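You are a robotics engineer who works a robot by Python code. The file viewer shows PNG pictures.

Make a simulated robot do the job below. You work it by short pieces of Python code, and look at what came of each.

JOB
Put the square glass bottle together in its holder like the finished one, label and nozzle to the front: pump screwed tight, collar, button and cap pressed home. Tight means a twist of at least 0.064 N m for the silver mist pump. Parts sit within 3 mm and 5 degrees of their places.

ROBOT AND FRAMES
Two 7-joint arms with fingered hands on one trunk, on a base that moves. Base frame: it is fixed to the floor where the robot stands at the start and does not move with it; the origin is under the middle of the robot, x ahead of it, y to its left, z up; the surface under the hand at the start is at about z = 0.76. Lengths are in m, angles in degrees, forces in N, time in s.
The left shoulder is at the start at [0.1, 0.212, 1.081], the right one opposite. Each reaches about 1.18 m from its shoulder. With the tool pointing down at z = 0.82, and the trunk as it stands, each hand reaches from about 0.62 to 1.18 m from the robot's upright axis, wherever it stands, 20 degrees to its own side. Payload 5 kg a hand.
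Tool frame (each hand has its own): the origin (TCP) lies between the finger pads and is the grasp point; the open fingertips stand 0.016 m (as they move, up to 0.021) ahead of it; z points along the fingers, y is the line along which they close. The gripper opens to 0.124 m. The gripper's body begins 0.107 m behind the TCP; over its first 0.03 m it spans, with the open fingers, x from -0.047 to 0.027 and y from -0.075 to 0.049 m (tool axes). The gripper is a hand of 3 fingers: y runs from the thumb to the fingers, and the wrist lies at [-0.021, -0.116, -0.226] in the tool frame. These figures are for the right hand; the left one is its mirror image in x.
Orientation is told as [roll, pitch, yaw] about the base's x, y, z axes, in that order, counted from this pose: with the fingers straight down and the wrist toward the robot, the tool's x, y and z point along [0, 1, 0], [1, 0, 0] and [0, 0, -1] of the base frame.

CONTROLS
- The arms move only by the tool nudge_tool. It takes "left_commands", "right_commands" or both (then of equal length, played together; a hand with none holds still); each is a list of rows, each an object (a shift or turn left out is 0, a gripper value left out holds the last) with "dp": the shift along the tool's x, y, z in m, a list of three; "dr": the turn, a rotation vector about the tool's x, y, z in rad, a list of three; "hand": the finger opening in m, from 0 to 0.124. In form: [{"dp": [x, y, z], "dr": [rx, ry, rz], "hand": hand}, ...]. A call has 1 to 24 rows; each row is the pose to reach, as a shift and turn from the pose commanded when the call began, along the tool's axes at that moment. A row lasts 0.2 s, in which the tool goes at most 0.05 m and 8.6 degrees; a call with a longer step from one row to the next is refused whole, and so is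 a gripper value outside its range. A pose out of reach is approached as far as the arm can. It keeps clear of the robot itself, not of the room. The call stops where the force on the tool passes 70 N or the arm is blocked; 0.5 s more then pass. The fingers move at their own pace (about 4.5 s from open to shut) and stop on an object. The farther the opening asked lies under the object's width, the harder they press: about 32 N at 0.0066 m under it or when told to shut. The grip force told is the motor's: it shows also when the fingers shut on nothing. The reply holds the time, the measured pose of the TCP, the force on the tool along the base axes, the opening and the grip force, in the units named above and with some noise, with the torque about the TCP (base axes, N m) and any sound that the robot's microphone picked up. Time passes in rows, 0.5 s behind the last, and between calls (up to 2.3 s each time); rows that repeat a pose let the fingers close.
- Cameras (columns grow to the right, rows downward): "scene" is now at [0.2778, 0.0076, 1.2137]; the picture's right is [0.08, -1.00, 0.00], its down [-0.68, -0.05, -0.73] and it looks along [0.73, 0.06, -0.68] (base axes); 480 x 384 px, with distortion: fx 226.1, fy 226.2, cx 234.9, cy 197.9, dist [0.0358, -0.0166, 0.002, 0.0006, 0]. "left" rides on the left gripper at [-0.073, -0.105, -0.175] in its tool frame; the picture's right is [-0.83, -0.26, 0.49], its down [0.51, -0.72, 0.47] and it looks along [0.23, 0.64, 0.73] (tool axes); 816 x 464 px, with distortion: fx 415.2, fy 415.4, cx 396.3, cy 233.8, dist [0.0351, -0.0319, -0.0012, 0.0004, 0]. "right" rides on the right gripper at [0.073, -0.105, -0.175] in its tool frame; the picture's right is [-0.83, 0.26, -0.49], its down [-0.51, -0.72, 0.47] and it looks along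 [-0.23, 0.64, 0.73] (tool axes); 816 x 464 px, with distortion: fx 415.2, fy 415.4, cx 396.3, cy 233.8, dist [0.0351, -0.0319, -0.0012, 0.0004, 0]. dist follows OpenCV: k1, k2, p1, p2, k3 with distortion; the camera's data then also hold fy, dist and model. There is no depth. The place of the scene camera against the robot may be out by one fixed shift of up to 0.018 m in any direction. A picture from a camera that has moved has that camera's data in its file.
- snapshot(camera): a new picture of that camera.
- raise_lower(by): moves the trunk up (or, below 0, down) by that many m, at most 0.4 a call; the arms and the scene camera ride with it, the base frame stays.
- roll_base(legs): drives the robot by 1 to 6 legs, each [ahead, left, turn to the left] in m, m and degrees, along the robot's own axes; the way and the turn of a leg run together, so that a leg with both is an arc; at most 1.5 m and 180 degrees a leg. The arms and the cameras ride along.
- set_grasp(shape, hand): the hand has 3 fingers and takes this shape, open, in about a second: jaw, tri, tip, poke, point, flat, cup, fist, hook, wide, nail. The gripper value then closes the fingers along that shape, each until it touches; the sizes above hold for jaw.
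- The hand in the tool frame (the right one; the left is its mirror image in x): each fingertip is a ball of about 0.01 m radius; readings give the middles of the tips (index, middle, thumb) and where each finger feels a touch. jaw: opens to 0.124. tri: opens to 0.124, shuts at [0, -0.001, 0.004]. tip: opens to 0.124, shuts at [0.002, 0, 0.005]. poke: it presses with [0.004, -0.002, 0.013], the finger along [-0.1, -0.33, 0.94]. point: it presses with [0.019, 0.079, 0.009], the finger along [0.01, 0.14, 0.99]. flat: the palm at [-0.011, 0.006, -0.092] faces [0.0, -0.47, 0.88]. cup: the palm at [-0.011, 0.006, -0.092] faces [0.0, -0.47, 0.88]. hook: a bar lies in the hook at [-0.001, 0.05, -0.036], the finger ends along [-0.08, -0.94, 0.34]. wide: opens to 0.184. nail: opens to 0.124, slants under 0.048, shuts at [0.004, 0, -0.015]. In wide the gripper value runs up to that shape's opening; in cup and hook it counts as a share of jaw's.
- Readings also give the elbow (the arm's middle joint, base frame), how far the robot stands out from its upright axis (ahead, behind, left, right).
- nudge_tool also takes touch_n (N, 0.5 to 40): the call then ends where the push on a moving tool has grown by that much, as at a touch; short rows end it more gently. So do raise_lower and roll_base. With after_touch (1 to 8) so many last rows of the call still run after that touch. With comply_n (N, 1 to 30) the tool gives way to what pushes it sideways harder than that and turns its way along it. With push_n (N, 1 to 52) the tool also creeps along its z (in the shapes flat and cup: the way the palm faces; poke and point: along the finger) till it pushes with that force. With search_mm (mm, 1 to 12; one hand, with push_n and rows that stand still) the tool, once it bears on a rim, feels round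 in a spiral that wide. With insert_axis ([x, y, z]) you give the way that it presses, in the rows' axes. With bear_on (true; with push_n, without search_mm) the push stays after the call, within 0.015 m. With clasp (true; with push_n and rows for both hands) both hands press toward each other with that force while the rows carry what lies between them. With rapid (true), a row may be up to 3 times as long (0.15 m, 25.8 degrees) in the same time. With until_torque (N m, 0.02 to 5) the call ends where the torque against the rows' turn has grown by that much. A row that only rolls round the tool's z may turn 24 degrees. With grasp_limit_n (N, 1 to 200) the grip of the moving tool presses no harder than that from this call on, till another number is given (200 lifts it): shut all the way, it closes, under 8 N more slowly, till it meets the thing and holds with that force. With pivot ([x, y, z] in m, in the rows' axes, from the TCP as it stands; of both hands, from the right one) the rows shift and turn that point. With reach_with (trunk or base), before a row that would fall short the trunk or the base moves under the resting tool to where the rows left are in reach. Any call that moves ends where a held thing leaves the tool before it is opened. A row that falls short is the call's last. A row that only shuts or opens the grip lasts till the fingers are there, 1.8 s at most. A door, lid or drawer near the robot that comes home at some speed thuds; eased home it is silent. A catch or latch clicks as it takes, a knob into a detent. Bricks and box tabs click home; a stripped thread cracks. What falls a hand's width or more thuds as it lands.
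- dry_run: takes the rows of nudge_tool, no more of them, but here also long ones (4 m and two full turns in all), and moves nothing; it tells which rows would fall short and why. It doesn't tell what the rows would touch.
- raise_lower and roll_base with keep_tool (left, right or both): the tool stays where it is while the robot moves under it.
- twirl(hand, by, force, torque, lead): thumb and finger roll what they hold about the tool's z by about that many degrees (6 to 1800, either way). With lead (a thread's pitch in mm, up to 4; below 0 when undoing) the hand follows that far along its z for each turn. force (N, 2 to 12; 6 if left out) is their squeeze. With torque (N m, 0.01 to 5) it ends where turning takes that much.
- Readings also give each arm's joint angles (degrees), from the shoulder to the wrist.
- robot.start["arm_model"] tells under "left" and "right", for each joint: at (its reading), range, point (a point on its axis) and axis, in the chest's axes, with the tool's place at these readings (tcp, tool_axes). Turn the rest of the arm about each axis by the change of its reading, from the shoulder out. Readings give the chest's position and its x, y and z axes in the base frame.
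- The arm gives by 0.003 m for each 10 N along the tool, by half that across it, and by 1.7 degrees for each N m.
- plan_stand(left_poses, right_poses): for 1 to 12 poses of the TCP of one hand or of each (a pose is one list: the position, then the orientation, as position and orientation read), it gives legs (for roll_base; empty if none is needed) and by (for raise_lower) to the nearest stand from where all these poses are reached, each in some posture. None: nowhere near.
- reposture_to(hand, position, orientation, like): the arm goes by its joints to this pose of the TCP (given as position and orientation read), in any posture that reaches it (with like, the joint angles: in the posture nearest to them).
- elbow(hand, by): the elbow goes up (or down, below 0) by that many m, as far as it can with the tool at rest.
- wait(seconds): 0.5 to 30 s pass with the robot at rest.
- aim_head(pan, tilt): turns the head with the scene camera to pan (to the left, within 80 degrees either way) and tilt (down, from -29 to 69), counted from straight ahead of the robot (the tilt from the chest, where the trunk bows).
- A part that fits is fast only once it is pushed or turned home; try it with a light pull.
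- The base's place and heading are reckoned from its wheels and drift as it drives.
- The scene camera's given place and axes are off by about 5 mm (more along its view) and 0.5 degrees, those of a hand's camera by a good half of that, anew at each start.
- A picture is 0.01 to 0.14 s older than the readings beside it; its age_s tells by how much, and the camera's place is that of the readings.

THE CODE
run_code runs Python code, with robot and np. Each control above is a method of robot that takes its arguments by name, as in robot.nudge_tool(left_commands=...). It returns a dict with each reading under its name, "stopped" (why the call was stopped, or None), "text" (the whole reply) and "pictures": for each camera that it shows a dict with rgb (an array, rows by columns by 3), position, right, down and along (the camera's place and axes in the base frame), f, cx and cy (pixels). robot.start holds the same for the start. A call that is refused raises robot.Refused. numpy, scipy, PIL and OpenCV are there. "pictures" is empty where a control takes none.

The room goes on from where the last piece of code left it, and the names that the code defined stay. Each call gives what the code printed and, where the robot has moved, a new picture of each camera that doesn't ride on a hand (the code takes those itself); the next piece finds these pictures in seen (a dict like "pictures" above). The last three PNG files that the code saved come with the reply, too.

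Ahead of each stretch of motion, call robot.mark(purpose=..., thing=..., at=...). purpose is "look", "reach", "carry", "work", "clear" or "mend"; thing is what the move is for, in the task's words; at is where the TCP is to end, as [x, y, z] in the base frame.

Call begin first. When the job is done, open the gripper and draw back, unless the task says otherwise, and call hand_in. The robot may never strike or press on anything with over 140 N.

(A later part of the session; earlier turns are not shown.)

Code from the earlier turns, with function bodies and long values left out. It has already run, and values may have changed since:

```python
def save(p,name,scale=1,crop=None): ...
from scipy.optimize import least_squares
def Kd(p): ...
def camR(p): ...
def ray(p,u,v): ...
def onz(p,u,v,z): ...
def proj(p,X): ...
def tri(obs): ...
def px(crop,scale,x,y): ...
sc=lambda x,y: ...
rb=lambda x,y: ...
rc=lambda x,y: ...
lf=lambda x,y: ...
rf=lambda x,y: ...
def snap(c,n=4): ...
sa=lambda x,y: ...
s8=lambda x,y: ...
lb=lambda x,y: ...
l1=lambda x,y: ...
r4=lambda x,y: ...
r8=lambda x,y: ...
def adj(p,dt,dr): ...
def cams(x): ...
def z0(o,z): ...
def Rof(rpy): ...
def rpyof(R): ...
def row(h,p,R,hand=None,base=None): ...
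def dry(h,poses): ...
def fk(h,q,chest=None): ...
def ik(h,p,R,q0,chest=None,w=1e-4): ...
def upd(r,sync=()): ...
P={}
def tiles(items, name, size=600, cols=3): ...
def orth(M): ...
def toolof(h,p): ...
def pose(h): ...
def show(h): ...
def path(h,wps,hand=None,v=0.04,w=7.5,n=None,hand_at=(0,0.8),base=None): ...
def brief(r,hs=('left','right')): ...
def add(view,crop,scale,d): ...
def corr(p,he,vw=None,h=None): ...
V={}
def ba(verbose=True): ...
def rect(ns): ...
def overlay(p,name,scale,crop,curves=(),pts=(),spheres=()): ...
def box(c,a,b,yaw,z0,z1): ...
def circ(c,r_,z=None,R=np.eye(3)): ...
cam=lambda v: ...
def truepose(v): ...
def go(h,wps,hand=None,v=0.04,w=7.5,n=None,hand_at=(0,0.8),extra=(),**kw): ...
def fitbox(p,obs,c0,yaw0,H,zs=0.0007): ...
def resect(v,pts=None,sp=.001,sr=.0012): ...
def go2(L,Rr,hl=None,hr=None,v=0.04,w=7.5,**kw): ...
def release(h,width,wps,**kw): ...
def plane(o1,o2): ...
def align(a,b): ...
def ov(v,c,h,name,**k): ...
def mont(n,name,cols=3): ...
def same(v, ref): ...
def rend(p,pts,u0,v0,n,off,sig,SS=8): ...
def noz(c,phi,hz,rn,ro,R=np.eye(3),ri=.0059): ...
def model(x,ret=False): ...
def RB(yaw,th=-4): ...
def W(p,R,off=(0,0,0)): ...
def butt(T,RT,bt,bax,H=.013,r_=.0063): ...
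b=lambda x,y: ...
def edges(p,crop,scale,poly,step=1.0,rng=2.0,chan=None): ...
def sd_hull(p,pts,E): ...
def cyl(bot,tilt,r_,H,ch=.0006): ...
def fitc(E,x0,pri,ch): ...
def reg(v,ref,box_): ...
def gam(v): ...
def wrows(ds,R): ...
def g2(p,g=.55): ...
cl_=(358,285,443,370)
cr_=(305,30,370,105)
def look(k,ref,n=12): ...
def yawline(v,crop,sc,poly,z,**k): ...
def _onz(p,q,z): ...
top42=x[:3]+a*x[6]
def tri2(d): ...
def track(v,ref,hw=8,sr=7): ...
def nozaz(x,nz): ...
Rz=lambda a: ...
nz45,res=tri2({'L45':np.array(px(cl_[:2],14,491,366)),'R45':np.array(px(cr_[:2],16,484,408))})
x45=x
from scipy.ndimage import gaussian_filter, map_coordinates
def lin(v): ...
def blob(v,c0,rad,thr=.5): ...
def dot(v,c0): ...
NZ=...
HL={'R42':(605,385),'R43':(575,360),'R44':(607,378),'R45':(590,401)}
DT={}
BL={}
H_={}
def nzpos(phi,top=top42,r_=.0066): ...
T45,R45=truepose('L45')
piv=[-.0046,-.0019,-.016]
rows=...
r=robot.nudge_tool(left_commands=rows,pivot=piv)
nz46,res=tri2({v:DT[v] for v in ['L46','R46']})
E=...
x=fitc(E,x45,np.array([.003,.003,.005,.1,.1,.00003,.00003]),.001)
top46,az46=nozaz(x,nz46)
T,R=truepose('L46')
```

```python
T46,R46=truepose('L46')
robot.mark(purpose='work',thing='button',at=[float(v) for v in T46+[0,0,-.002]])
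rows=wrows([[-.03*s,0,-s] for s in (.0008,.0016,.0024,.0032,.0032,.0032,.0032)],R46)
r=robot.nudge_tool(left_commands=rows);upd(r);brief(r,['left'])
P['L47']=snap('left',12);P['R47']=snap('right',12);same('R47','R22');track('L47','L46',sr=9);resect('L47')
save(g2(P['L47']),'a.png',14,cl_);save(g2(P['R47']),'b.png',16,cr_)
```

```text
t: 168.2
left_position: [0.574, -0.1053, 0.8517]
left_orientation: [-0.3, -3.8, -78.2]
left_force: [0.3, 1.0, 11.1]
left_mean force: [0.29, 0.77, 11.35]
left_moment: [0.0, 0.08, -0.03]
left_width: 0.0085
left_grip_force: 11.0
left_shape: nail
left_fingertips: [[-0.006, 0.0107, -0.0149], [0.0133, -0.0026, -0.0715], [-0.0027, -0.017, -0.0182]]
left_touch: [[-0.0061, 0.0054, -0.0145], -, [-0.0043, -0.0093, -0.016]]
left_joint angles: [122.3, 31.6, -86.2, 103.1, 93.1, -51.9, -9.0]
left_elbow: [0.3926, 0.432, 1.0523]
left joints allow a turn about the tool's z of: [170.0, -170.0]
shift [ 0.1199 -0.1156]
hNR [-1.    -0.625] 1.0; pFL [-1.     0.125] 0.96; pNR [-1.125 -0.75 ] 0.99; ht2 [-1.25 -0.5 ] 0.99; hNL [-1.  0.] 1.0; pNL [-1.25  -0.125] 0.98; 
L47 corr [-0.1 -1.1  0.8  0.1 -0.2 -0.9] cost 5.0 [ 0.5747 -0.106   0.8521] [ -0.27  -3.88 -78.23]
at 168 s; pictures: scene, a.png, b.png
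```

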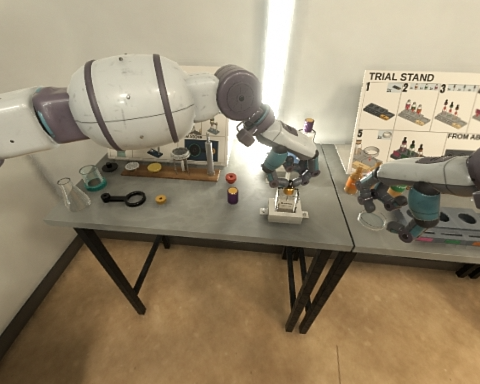

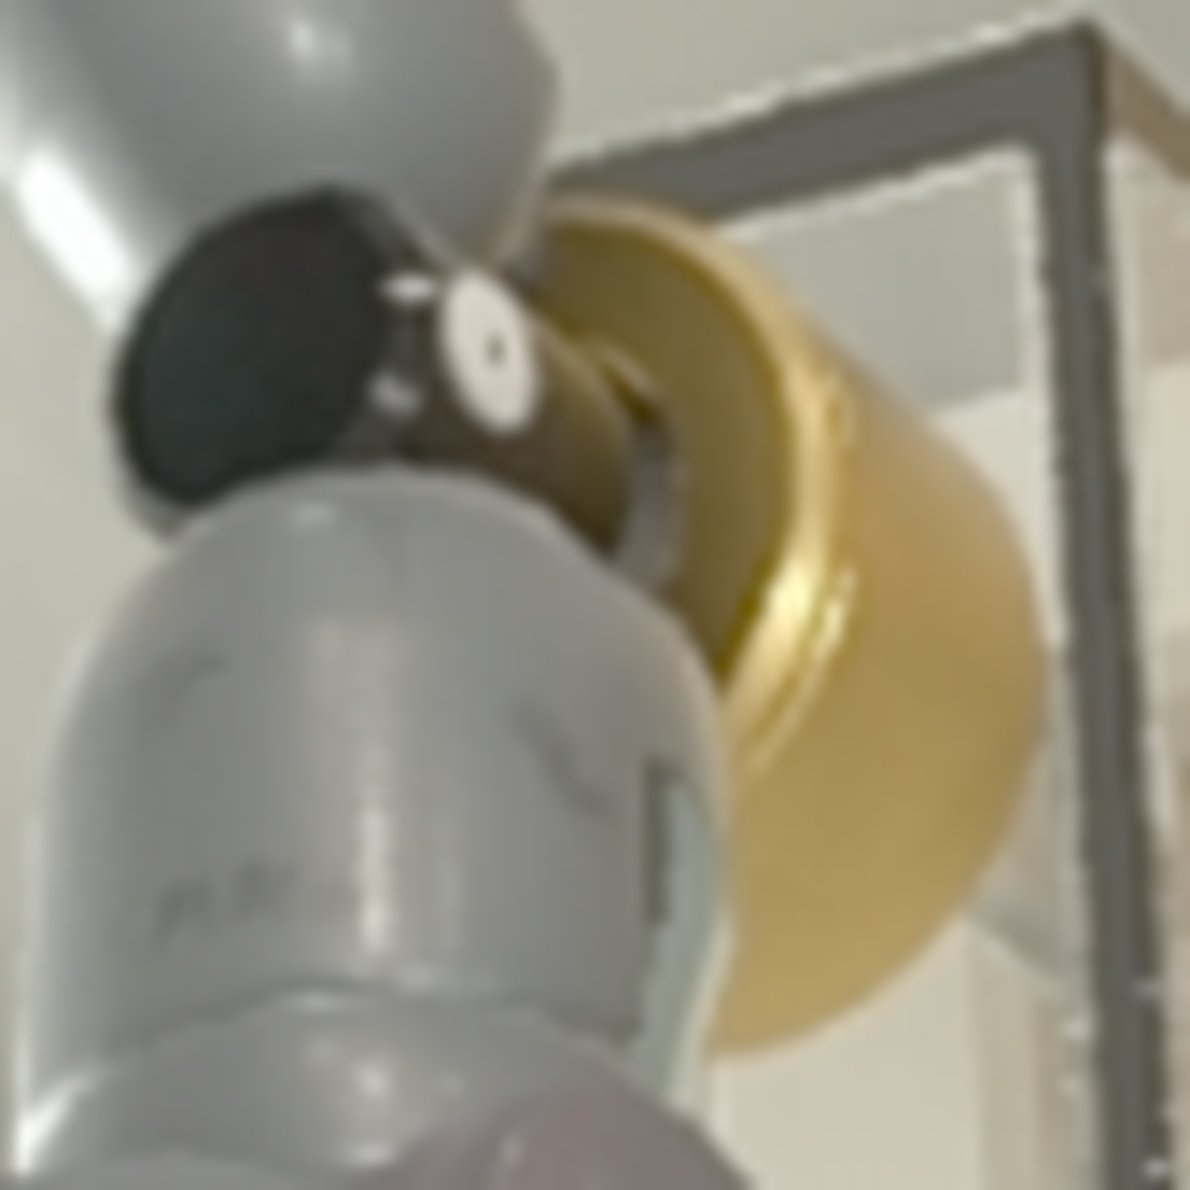

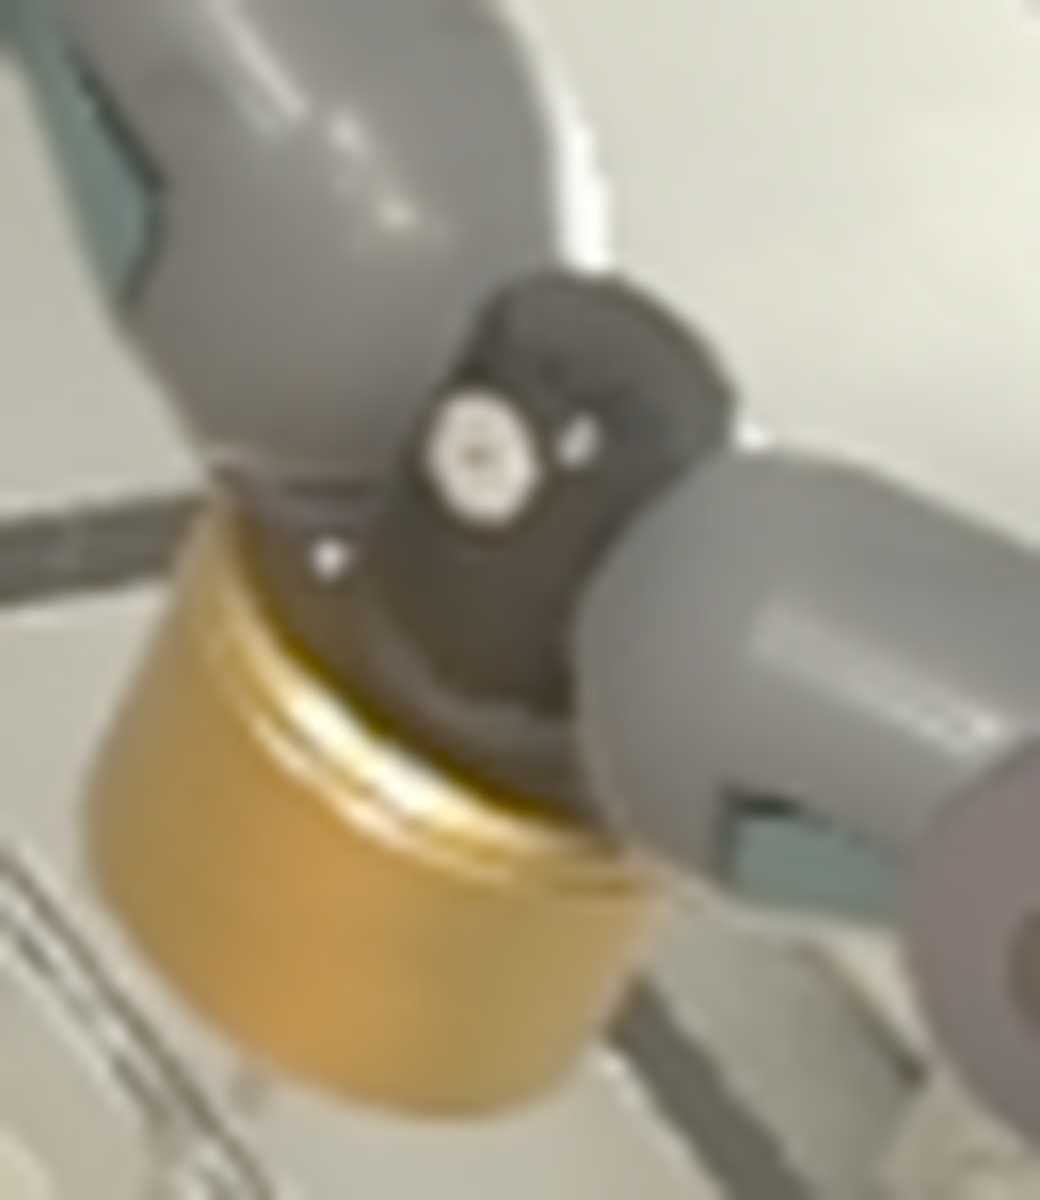

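```python
DT['L47']=dot('L47',px(cl_[:2],14,494,349));DT['R47']=dot('R47',px(cr_[:2],16,478,455))
nz47,res=tri2({v:DT[v] for v in ['L47','R47']});print(nz47,res,np.round((nz47-nz46)*1e3,2))
T47,R47=truepose('L47')
robot.mark(purpose='work',thing='button',at=[float(v) for v in T47+[0,0,-.0015]])
rows=wrows([[-.03*s,.05*s,-s] for s in (.0009,.0018,.0027,.0035,.0035,.0035,.0035)],R47)
r=robot.nudge_tool(left_commands=rows);upd(r);brief(r,['left'])
P['L48']=snap('left',12);P['R48']=snap('right',12);same('R48','R22');track('L48','L47',sr=9);resect('L48')
save(g2(P['L48']),'a.png',14,cl_);save(g2(P['R48']),'b.png',16,cr_)
```

```text
[ 0.5624 -0.104   0.8692] [ 0.0588  0.023   0.0899 -0.0301] [-0.02 -0.17 -1.49]
t: 169.7
left_position: [0.574, -0.1053, 0.8513]
left_orientation: [-0.1, -3.6, -78.1]
left_force: [0.9, 0.5, 15.9]
left_mean force: [1.11, 1.28, 16.15]
left_moment: [0.04, 0.13, -0.05]
left_width: 0.0093
left_grip_force: 11.2
left_shape: nail
left_fingertips: [[-0.007, 0.0106, -0.0161], [0.0133, -0.0026, -0.0715], [-0.0027, -0.017, -0.0182]]
left_touch: [[-0.0074, 0.0041, -0.013], -, [-0.0041, -0.0111, -0.0159]]
left_joint angles: [122.4, 31.5, -86.3, 103.0, 93.0, -52.1, -8.8]
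left_elbow: [0.3942, 0.4321, 1.0519]
left joints allow a turn about the tool's z of: [170.0, -170.0]
shift [0.2686 0.0438]
hNR [-0.375 -0.75 ] 1.0; pFL [-0.125 -0.625] 0.98; pNR [-0.375 -0.625] 0.99; ht2 [-0.375 -0.875] 1.0; hNL [-0.375 -0.625] 1.0; pNL [-0.25  -0.625] 0.98; 
L48 corr [-0.6  0.2 -0.3  0.4 -0.2 -1.1] cost 5.5 [ 0.5747 -0.1059  0.8519] [ -0.23  -3.62 -78.17]
at 170 s; pictures: scene, a.png, b.png
```

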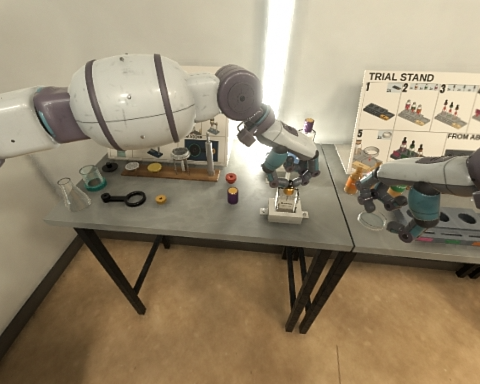

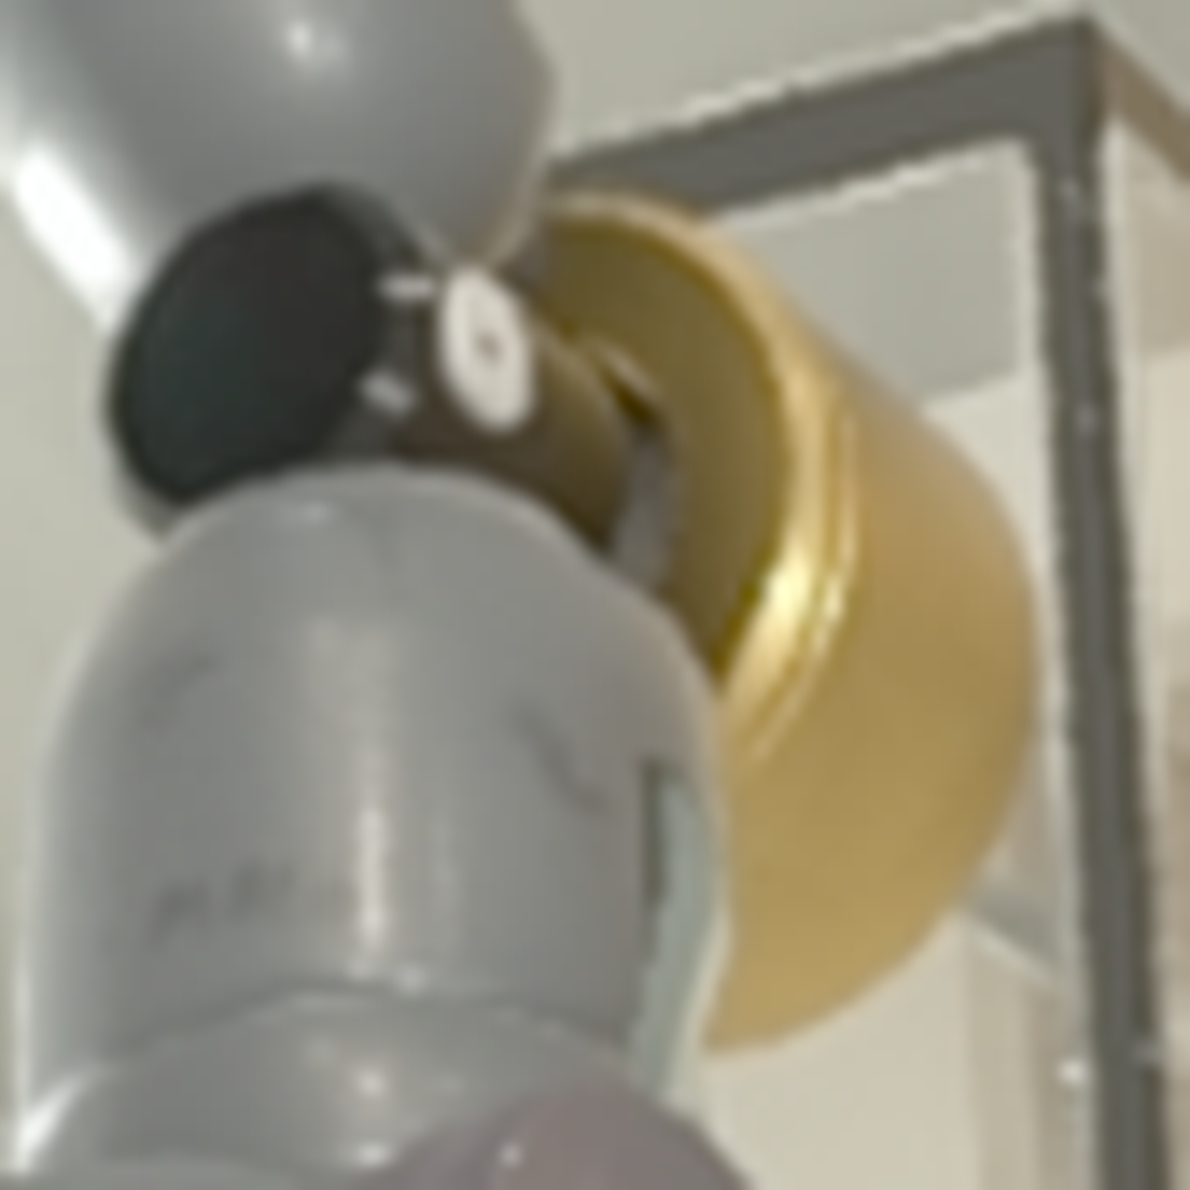

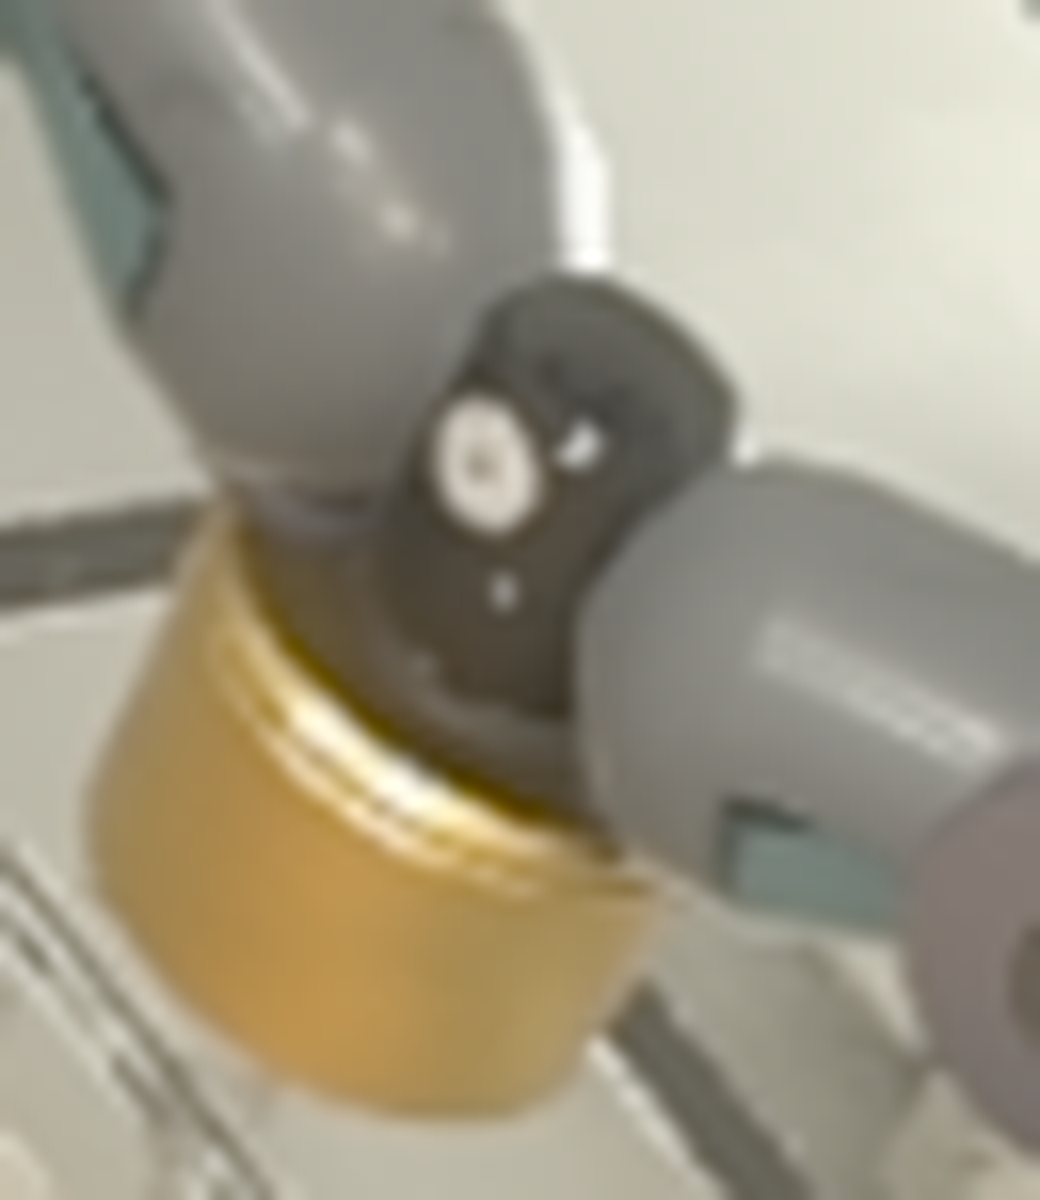

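```python
T48,R48=truepose('L48')
robot.mark(purpose='reach',thing='button',at=[float(v) for v in T48+[0,0,.018]])
u=np.array([.0001,-.0006,.0087])
rows=wrows([u*.4,u*.8,u,u,u+[0,0,.004],u+[0,0,.011],u+[0,0,.016],u+[0,0,.0185],u+[0,0,.0185],u+[0,0,.0185]],R48)
rows[3]['hand']=0.018;rows[-1]['hand']=0.0
r=robot.nudge_tool(left_commands=rows);upd(r);brief(r,['left'])
P['L49']=snap('left',12);P['R49']=snap('right',12);same('R49','R22')
overlay(cam('L49'),'a.png',5,(320,230,570,464));save(g2(P['R49']),'b.png',12,(295,5,385,105));save(g2(P['L49']),'c.png',14,(365,285,450,370))
```

```text
t: 173.6
left_position: [0.5742, -0.1051, 0.8687]
left_orientation: [-0.2, -3.4, -78.2]
left_force: [-0.2, 0.6, -0.2]
left_mean force: [-0.21, -0.01, -0.03]
left_moment: [-0.04, 0.01, 0.0]
left_width: 0.0001
left_grip_force: 3.1
left_shape: nail
left_fingertips: [[-0.0066, 0.0069, -0.0138], [0.0135, -0.0042, -0.0569], [-0.0026, -0.0107, -0.0162]]
left_joint angles: [123.9, 31.5, -85.9, 103.3, 94.1, -53.1, -8.4]
left_elbow: [0.3942, 0.4327, 1.0651]
left joints allow a turn about the tool's z of: [160.0, -170.0]
shift [-0.3281 -0.2694]
at 174 s; pictures: scene, a.png, b.png, c.png
```

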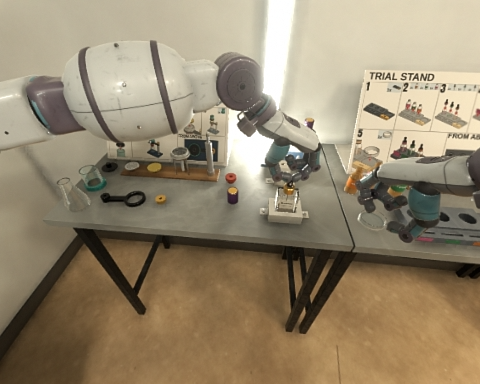

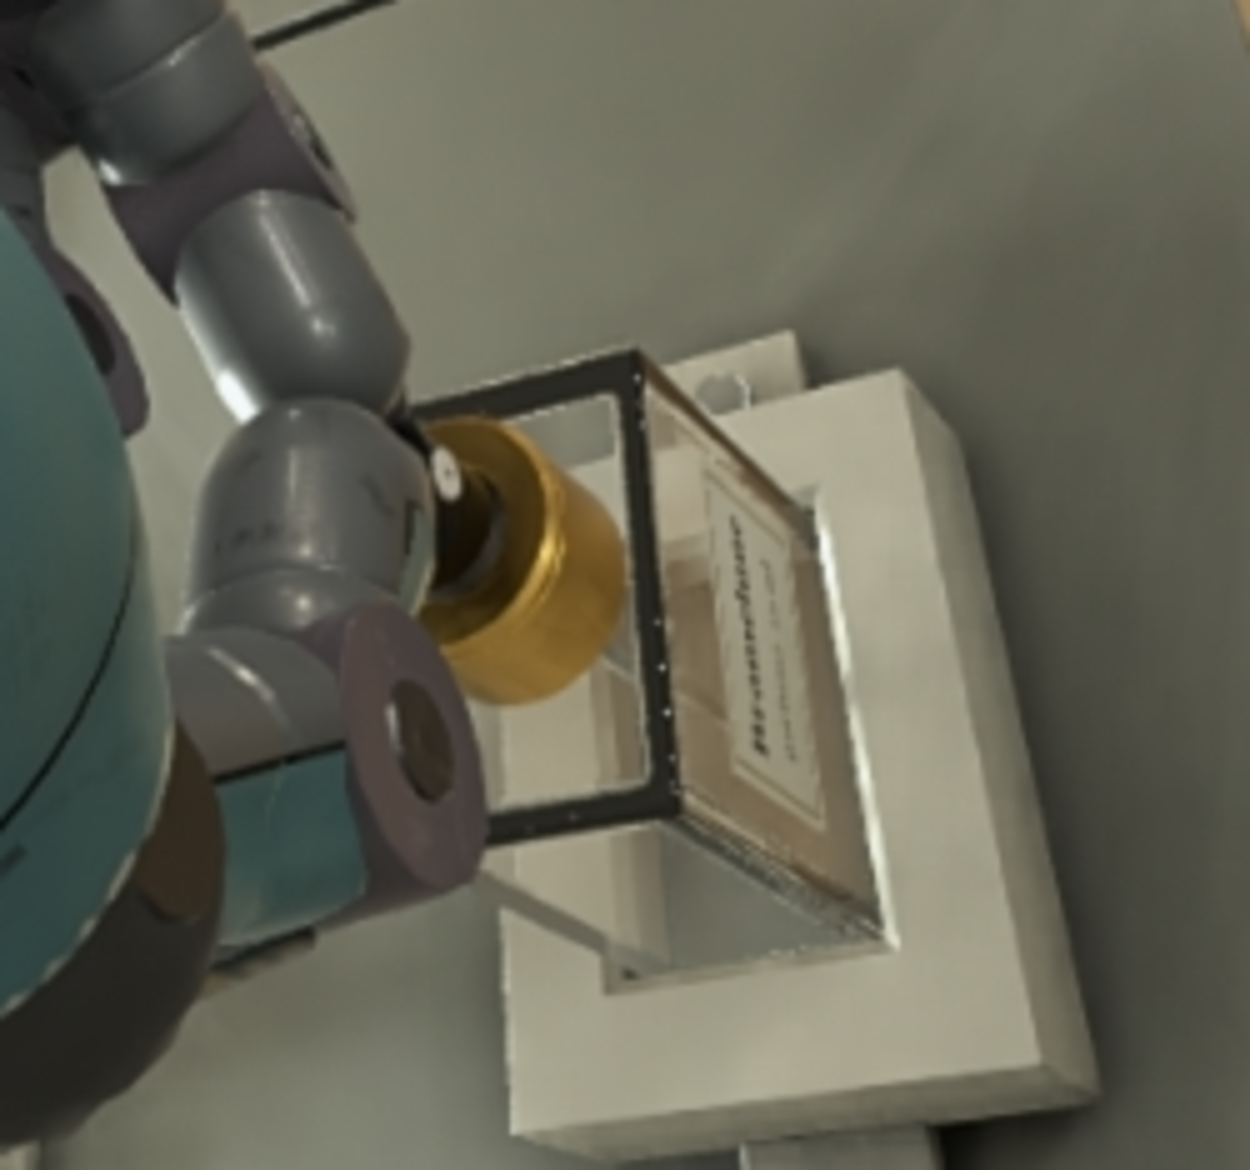

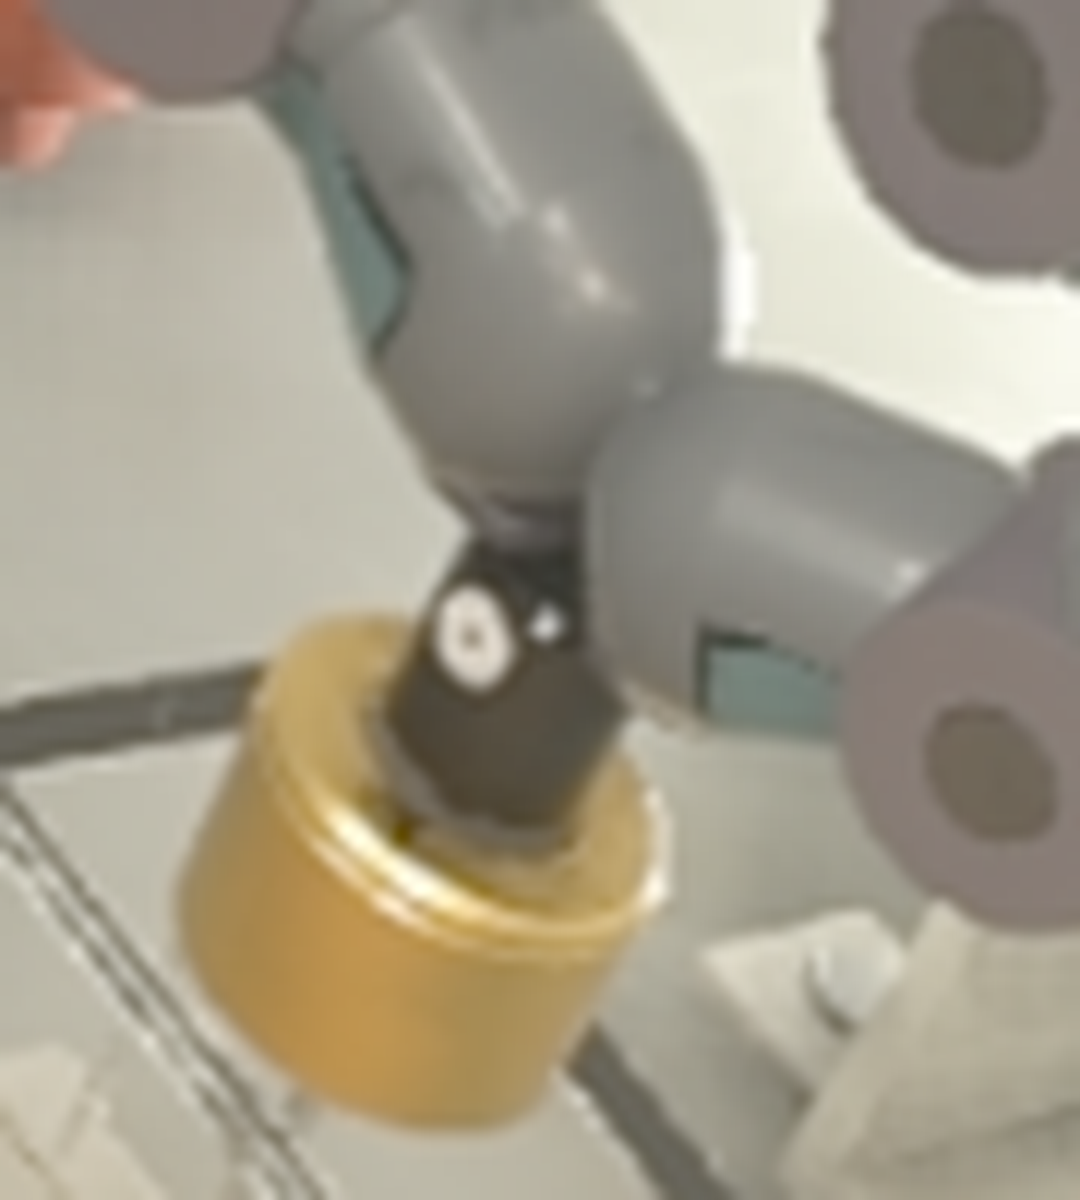

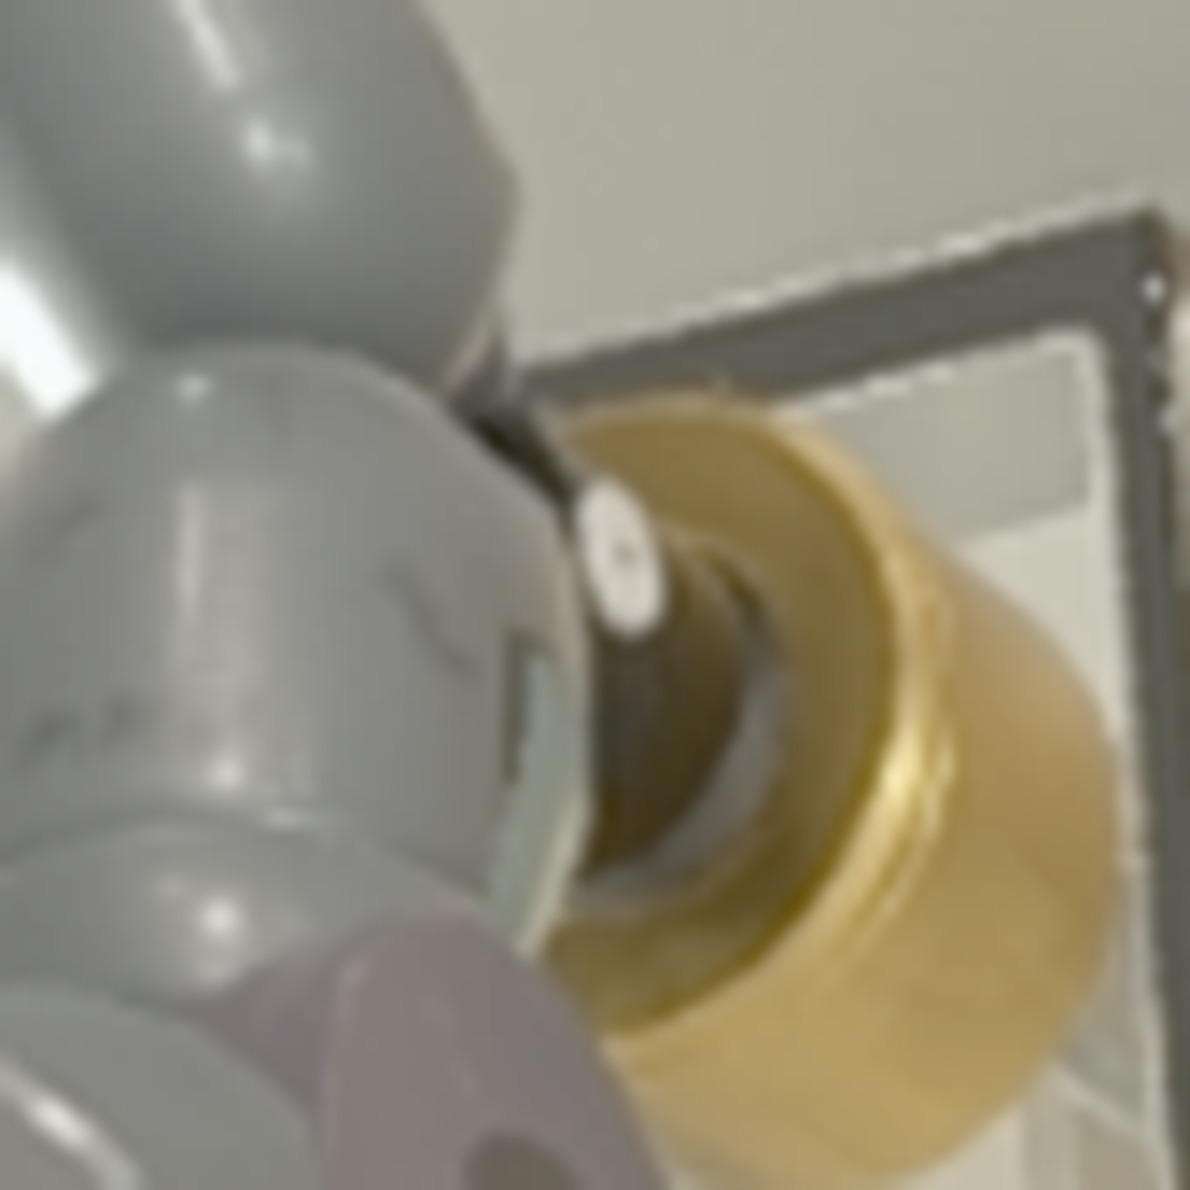

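```python
add('L49',(320,230),5,{'hNL':(1041,1062),'hNR':(898,367),'hFL':(511,1135),'pNL':(899,948),'pNR':(821,484),'pFL':(605,996),'ht2':(793,329)})
resect('L49');T49,R49=truepose('L49')
DT['L49']=dot('L49',px((365,285),14,623,555));DT['R49']=dot('R49',px((295,5),12,471,635))
nz49,res=tri2({v:DT[v] for v in ['L49','R49']});print(nz49,res,np.round((nz49-nz47)*1e3,2))
topb=nz49+[.0067,-.0003,.0042];q=R49.T@(topb+[0,0,.013]-T49);print('axis in tool',q)
off=np.array([q[0]+.0043,q[1]+.0017,0]);print(off)
assert np.abs(off).max()<.002
robot.mark(purpose='work',thing='button',at=[float(v) for v in T49+R49@off+[0,0,-.004]])
rows=[{'dp':[float(v) for v in off]} for i in range(11)]
r=robot.nudge_tool(left_commands=rows,push_n=14,insert_axis=[float(v) for v in R49.T@[0,0,-1]]);upd(r);brief(r,['left'])
P['L50']=snap('left',12);P['R50']=snap('right',12);same('R50','R22');track('L50','L49',sr=9);resect('L50')
save(g2(P['R50']),'b.png',12,(295,5,385,105));save(g2(P['L50']),'c.png',14,(365,285,450,370))
```

```text
L49 corr [-0.6 -0.7  0.6  0.   0.1 -0.2] cost 2.1 [ 0.574  -0.1062  0.8686] [ -0.16  -3.46 -78.2 ]
[ 0.5623 -0.1039  0.8692] [-0.0948 -0.0392 -0.1409  0.0387] [-0.14  0.08  0.03]
axis in tool [-0.0045 -0.0019 -0.018 ]
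[-0.0002 -0.0002  0.    ]
t: 175.9
left_position: [0.5733, -0.1046, 0.8636]
left_orientation: [-0.1, -3.6, -78.2]
left_force: [0.0, 1.0, 13.3]
left_mean force: [0.25, 0.73, 12.19]
left_moment: [0.06, 0.06, -0.03]
left_width: 0.0001
left_grip_force: 10.6
left_shape: nail
left_fingertips: [[-0.0073, 0.0044, -0.0156], [0.012, -0.0033, -0.0715], [-0.0031, -0.0101, -0.0183]]
left_joint angles: [123.3, 31.5, -85.9, 103.3, 93.6, -52.8, -8.5]
left_elbow: [0.3957, 0.43, 1.0603]
left joints allow a turn about the tool's z of: [170.0, -170.0]
heard: snap
shift [ 0.2182 -0.0349]
hNR [-2.5   -2.625] 0.99; pFL [-3.875 -1.125] 0.99; pNR [-2.75  -2.375] 0.98; ht2 [-2.125 -2.125] 0.99; hNL [-2.875 -0.875] 1.0; pNL [-3.125 -1.25 ] 0.99; 
L50 corr [-1.1 -2.2 -0.3 -0.2  0.2  0.3] cost 4.7 [ 0.5735 -0.1062  0.864 ] [  0.03  -3.62 -78.19]
at 176 s; pictures: scene, b.png, c.png
```

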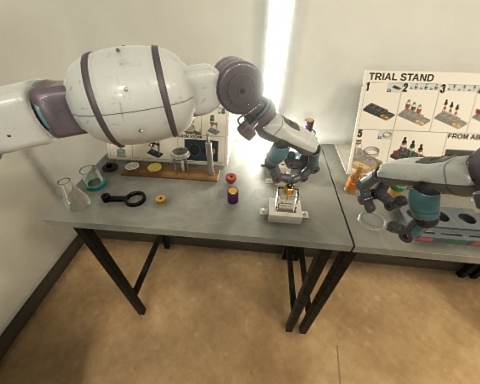

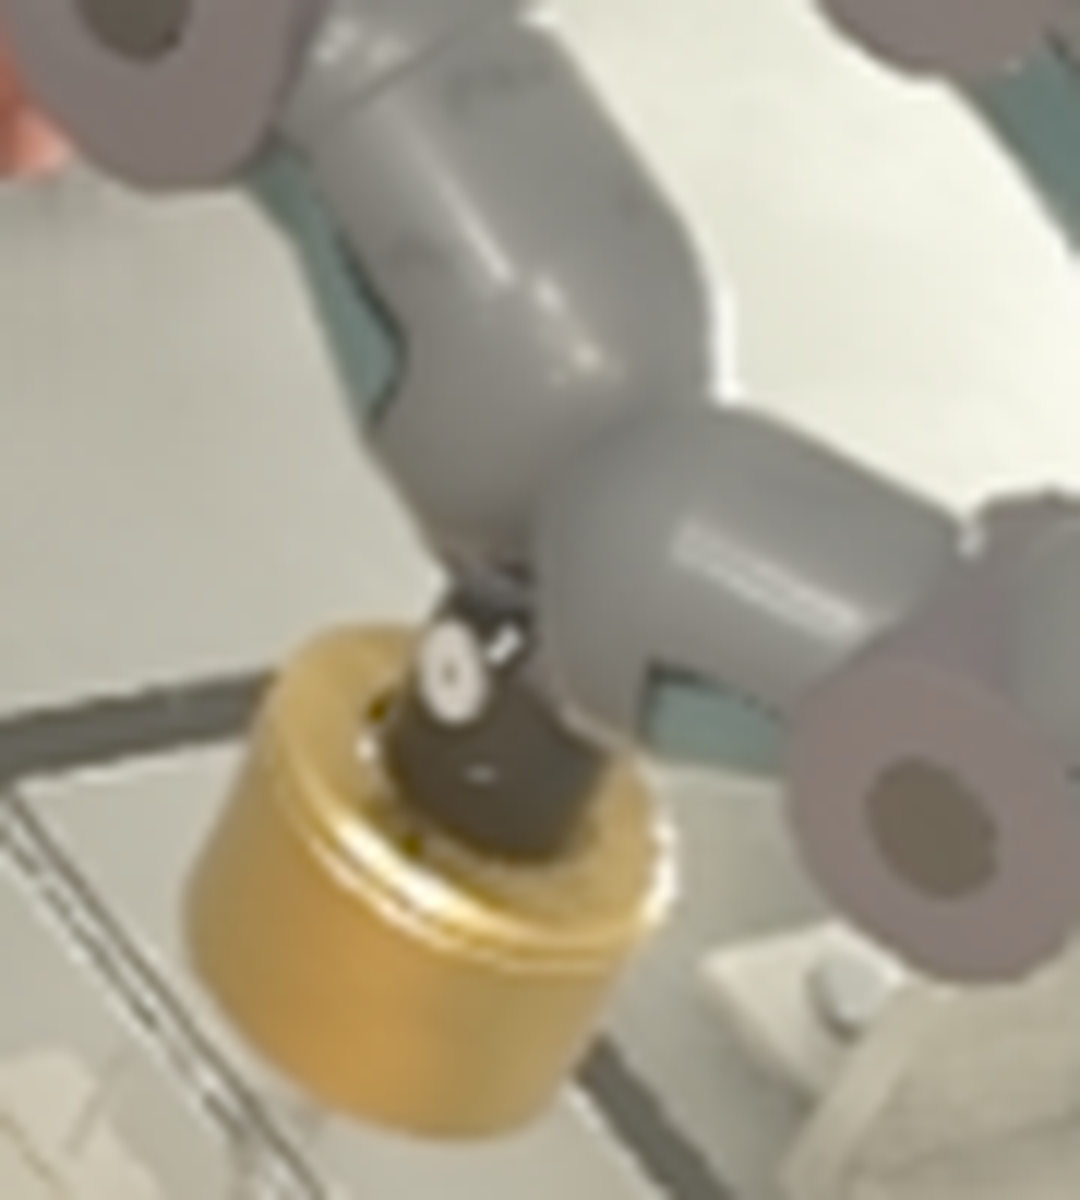

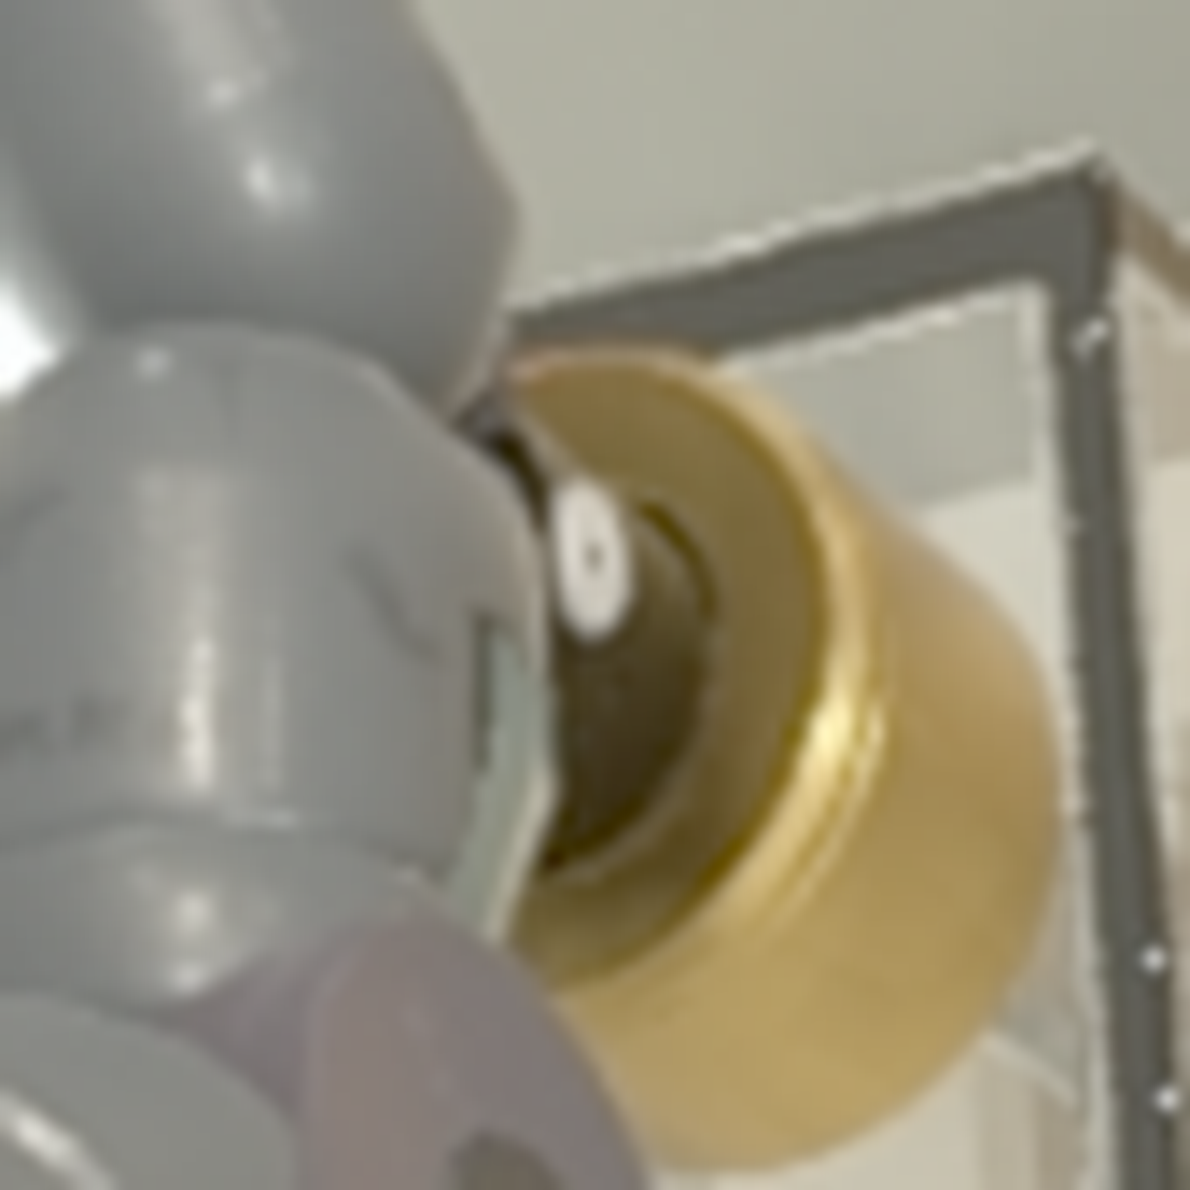

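```python
DT['L50']=dot('L50',px((365,285),14,593,555));DT['R50']=dot('R50',px((295,5),12,448,671))
nz50,res=tri2({v:DT[v] for v in ['L50','R50']});print(nz50,res,np.round((nz50-nz49)*1e3,2))
for v in ['L49','L50','R49','R50']:
    b,C=blob(v,DT[v],7.5,.6);w,U=np.linalg.eigh(C);print(v,b,np.round(2*np.sqrt(w),2),round(np.degrees(np.arctan2(U[0,1],U[1,1]))%180,1))
for k in ['47','49','50']:
    h=reg('R'+k,'R32',(230,150,370,215));print('bottle px',np.round(reg('R'+k,'R32',(282,58,305,80))-h,2),np.round(reg('R'+k,'R32',(318,105,345,128))-h,2))
print('bottle yaw',yawline('L50',(365,285),14,[(1050,330),(1095,1170)],.8396,rng=1.5))
```

```text
[ 0.5621 -0.1033  0.8662] [-0.0842 -0.0336 -0.1255  0.0367] [-0.16  0.62 -3.01]
L49 [408.769  324.1901] [2.41 5.21] 15.4
L50 [406.6667 324.0944] [2.39 5.22] 7.3
R49 [333.9281  57.6011] [2.65 3.83] 16.1
R50 [332.0525  60.4215] [2.33 3.99] 11.3
bottle px [ 0.73 -0.04] [-0.59  0.03]
bottle px [ 0.63 -0.52] [-0.75 -0.33]
bottle px [0.74 0.03] [-0.57  0.09]
bottle yaw (np.float64(-2.74), np.float64(0.556), np.float64(0.09))
at 176 s; pictures: none, as the robot has not moved
```

```python
T50,R50=truepose('L50')
robot.mark(purpose='reach',thing='button',at=[float(T50[0]),float(T50[1]),0.857])
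u=np.array([0,0,.0115])
rows=wrows([u*.35,u*.75,u,u,u-[0,0,.003],u-[0,0,.007],u-[0,0,.0095]],R50)
rows[3]['hand']=0.025
r=robot.nudge_tool(left_commands=rows);upd(r);brief(r,['left'])
P['L51']=snap('left',16);P['R51']=snap('right',16);same('R51','R22');track('L51','L46',sr=9);resect('L51')
save(g2(P['L51']),'a.png',14,cl_);save(g2(P['R51']),'b.png',16,cr_)
```

```text
t: 178.2
left_position: [0.5724, -0.1048, 0.8573]
left_orientation: [-0.2, -3.4, -78.2]
left_force: [-0.2, 0.5, -0.1]
left_moment: [0.03, 0.02, 0.0]
left_width: 0.0245
left_grip_force: 0.1
left_shape: nail
left_fingertips: [[-0.0045, 0.0224, -0.0147], [0.013, -0.0041, -0.0565], [-0.0032, -0.023, -0.0151]]
left_joint angles: [122.7, 31.6, -85.8, 103.4, 93.1, -52.9, -8.5]
left_elbow: [0.3954, 0.4341, 1.0562]
left joints allow a turn about the tool's z of: [170.0, -170.0]
shift [-0.3185 -0.2566]
hNR [0.    2.375] 1.0; pFL [6. 0.] 0.62; pNR [0.125 2.125] 0.98; ht2 [-0.25   1.875] 0.99; hNL [-0.5    0.375] 1.0; pNL [0.125 0.75 ] 0.99; 
L51 corr [-0.7 -0.5  1.1 -0.2  0.2 -0.1] cost 1.9 [ 0.5735 -0.1053  0.8582] [ -0.25  -3.41 -78.16]
at 178 s; pictures: scene, a.png, b.png
```

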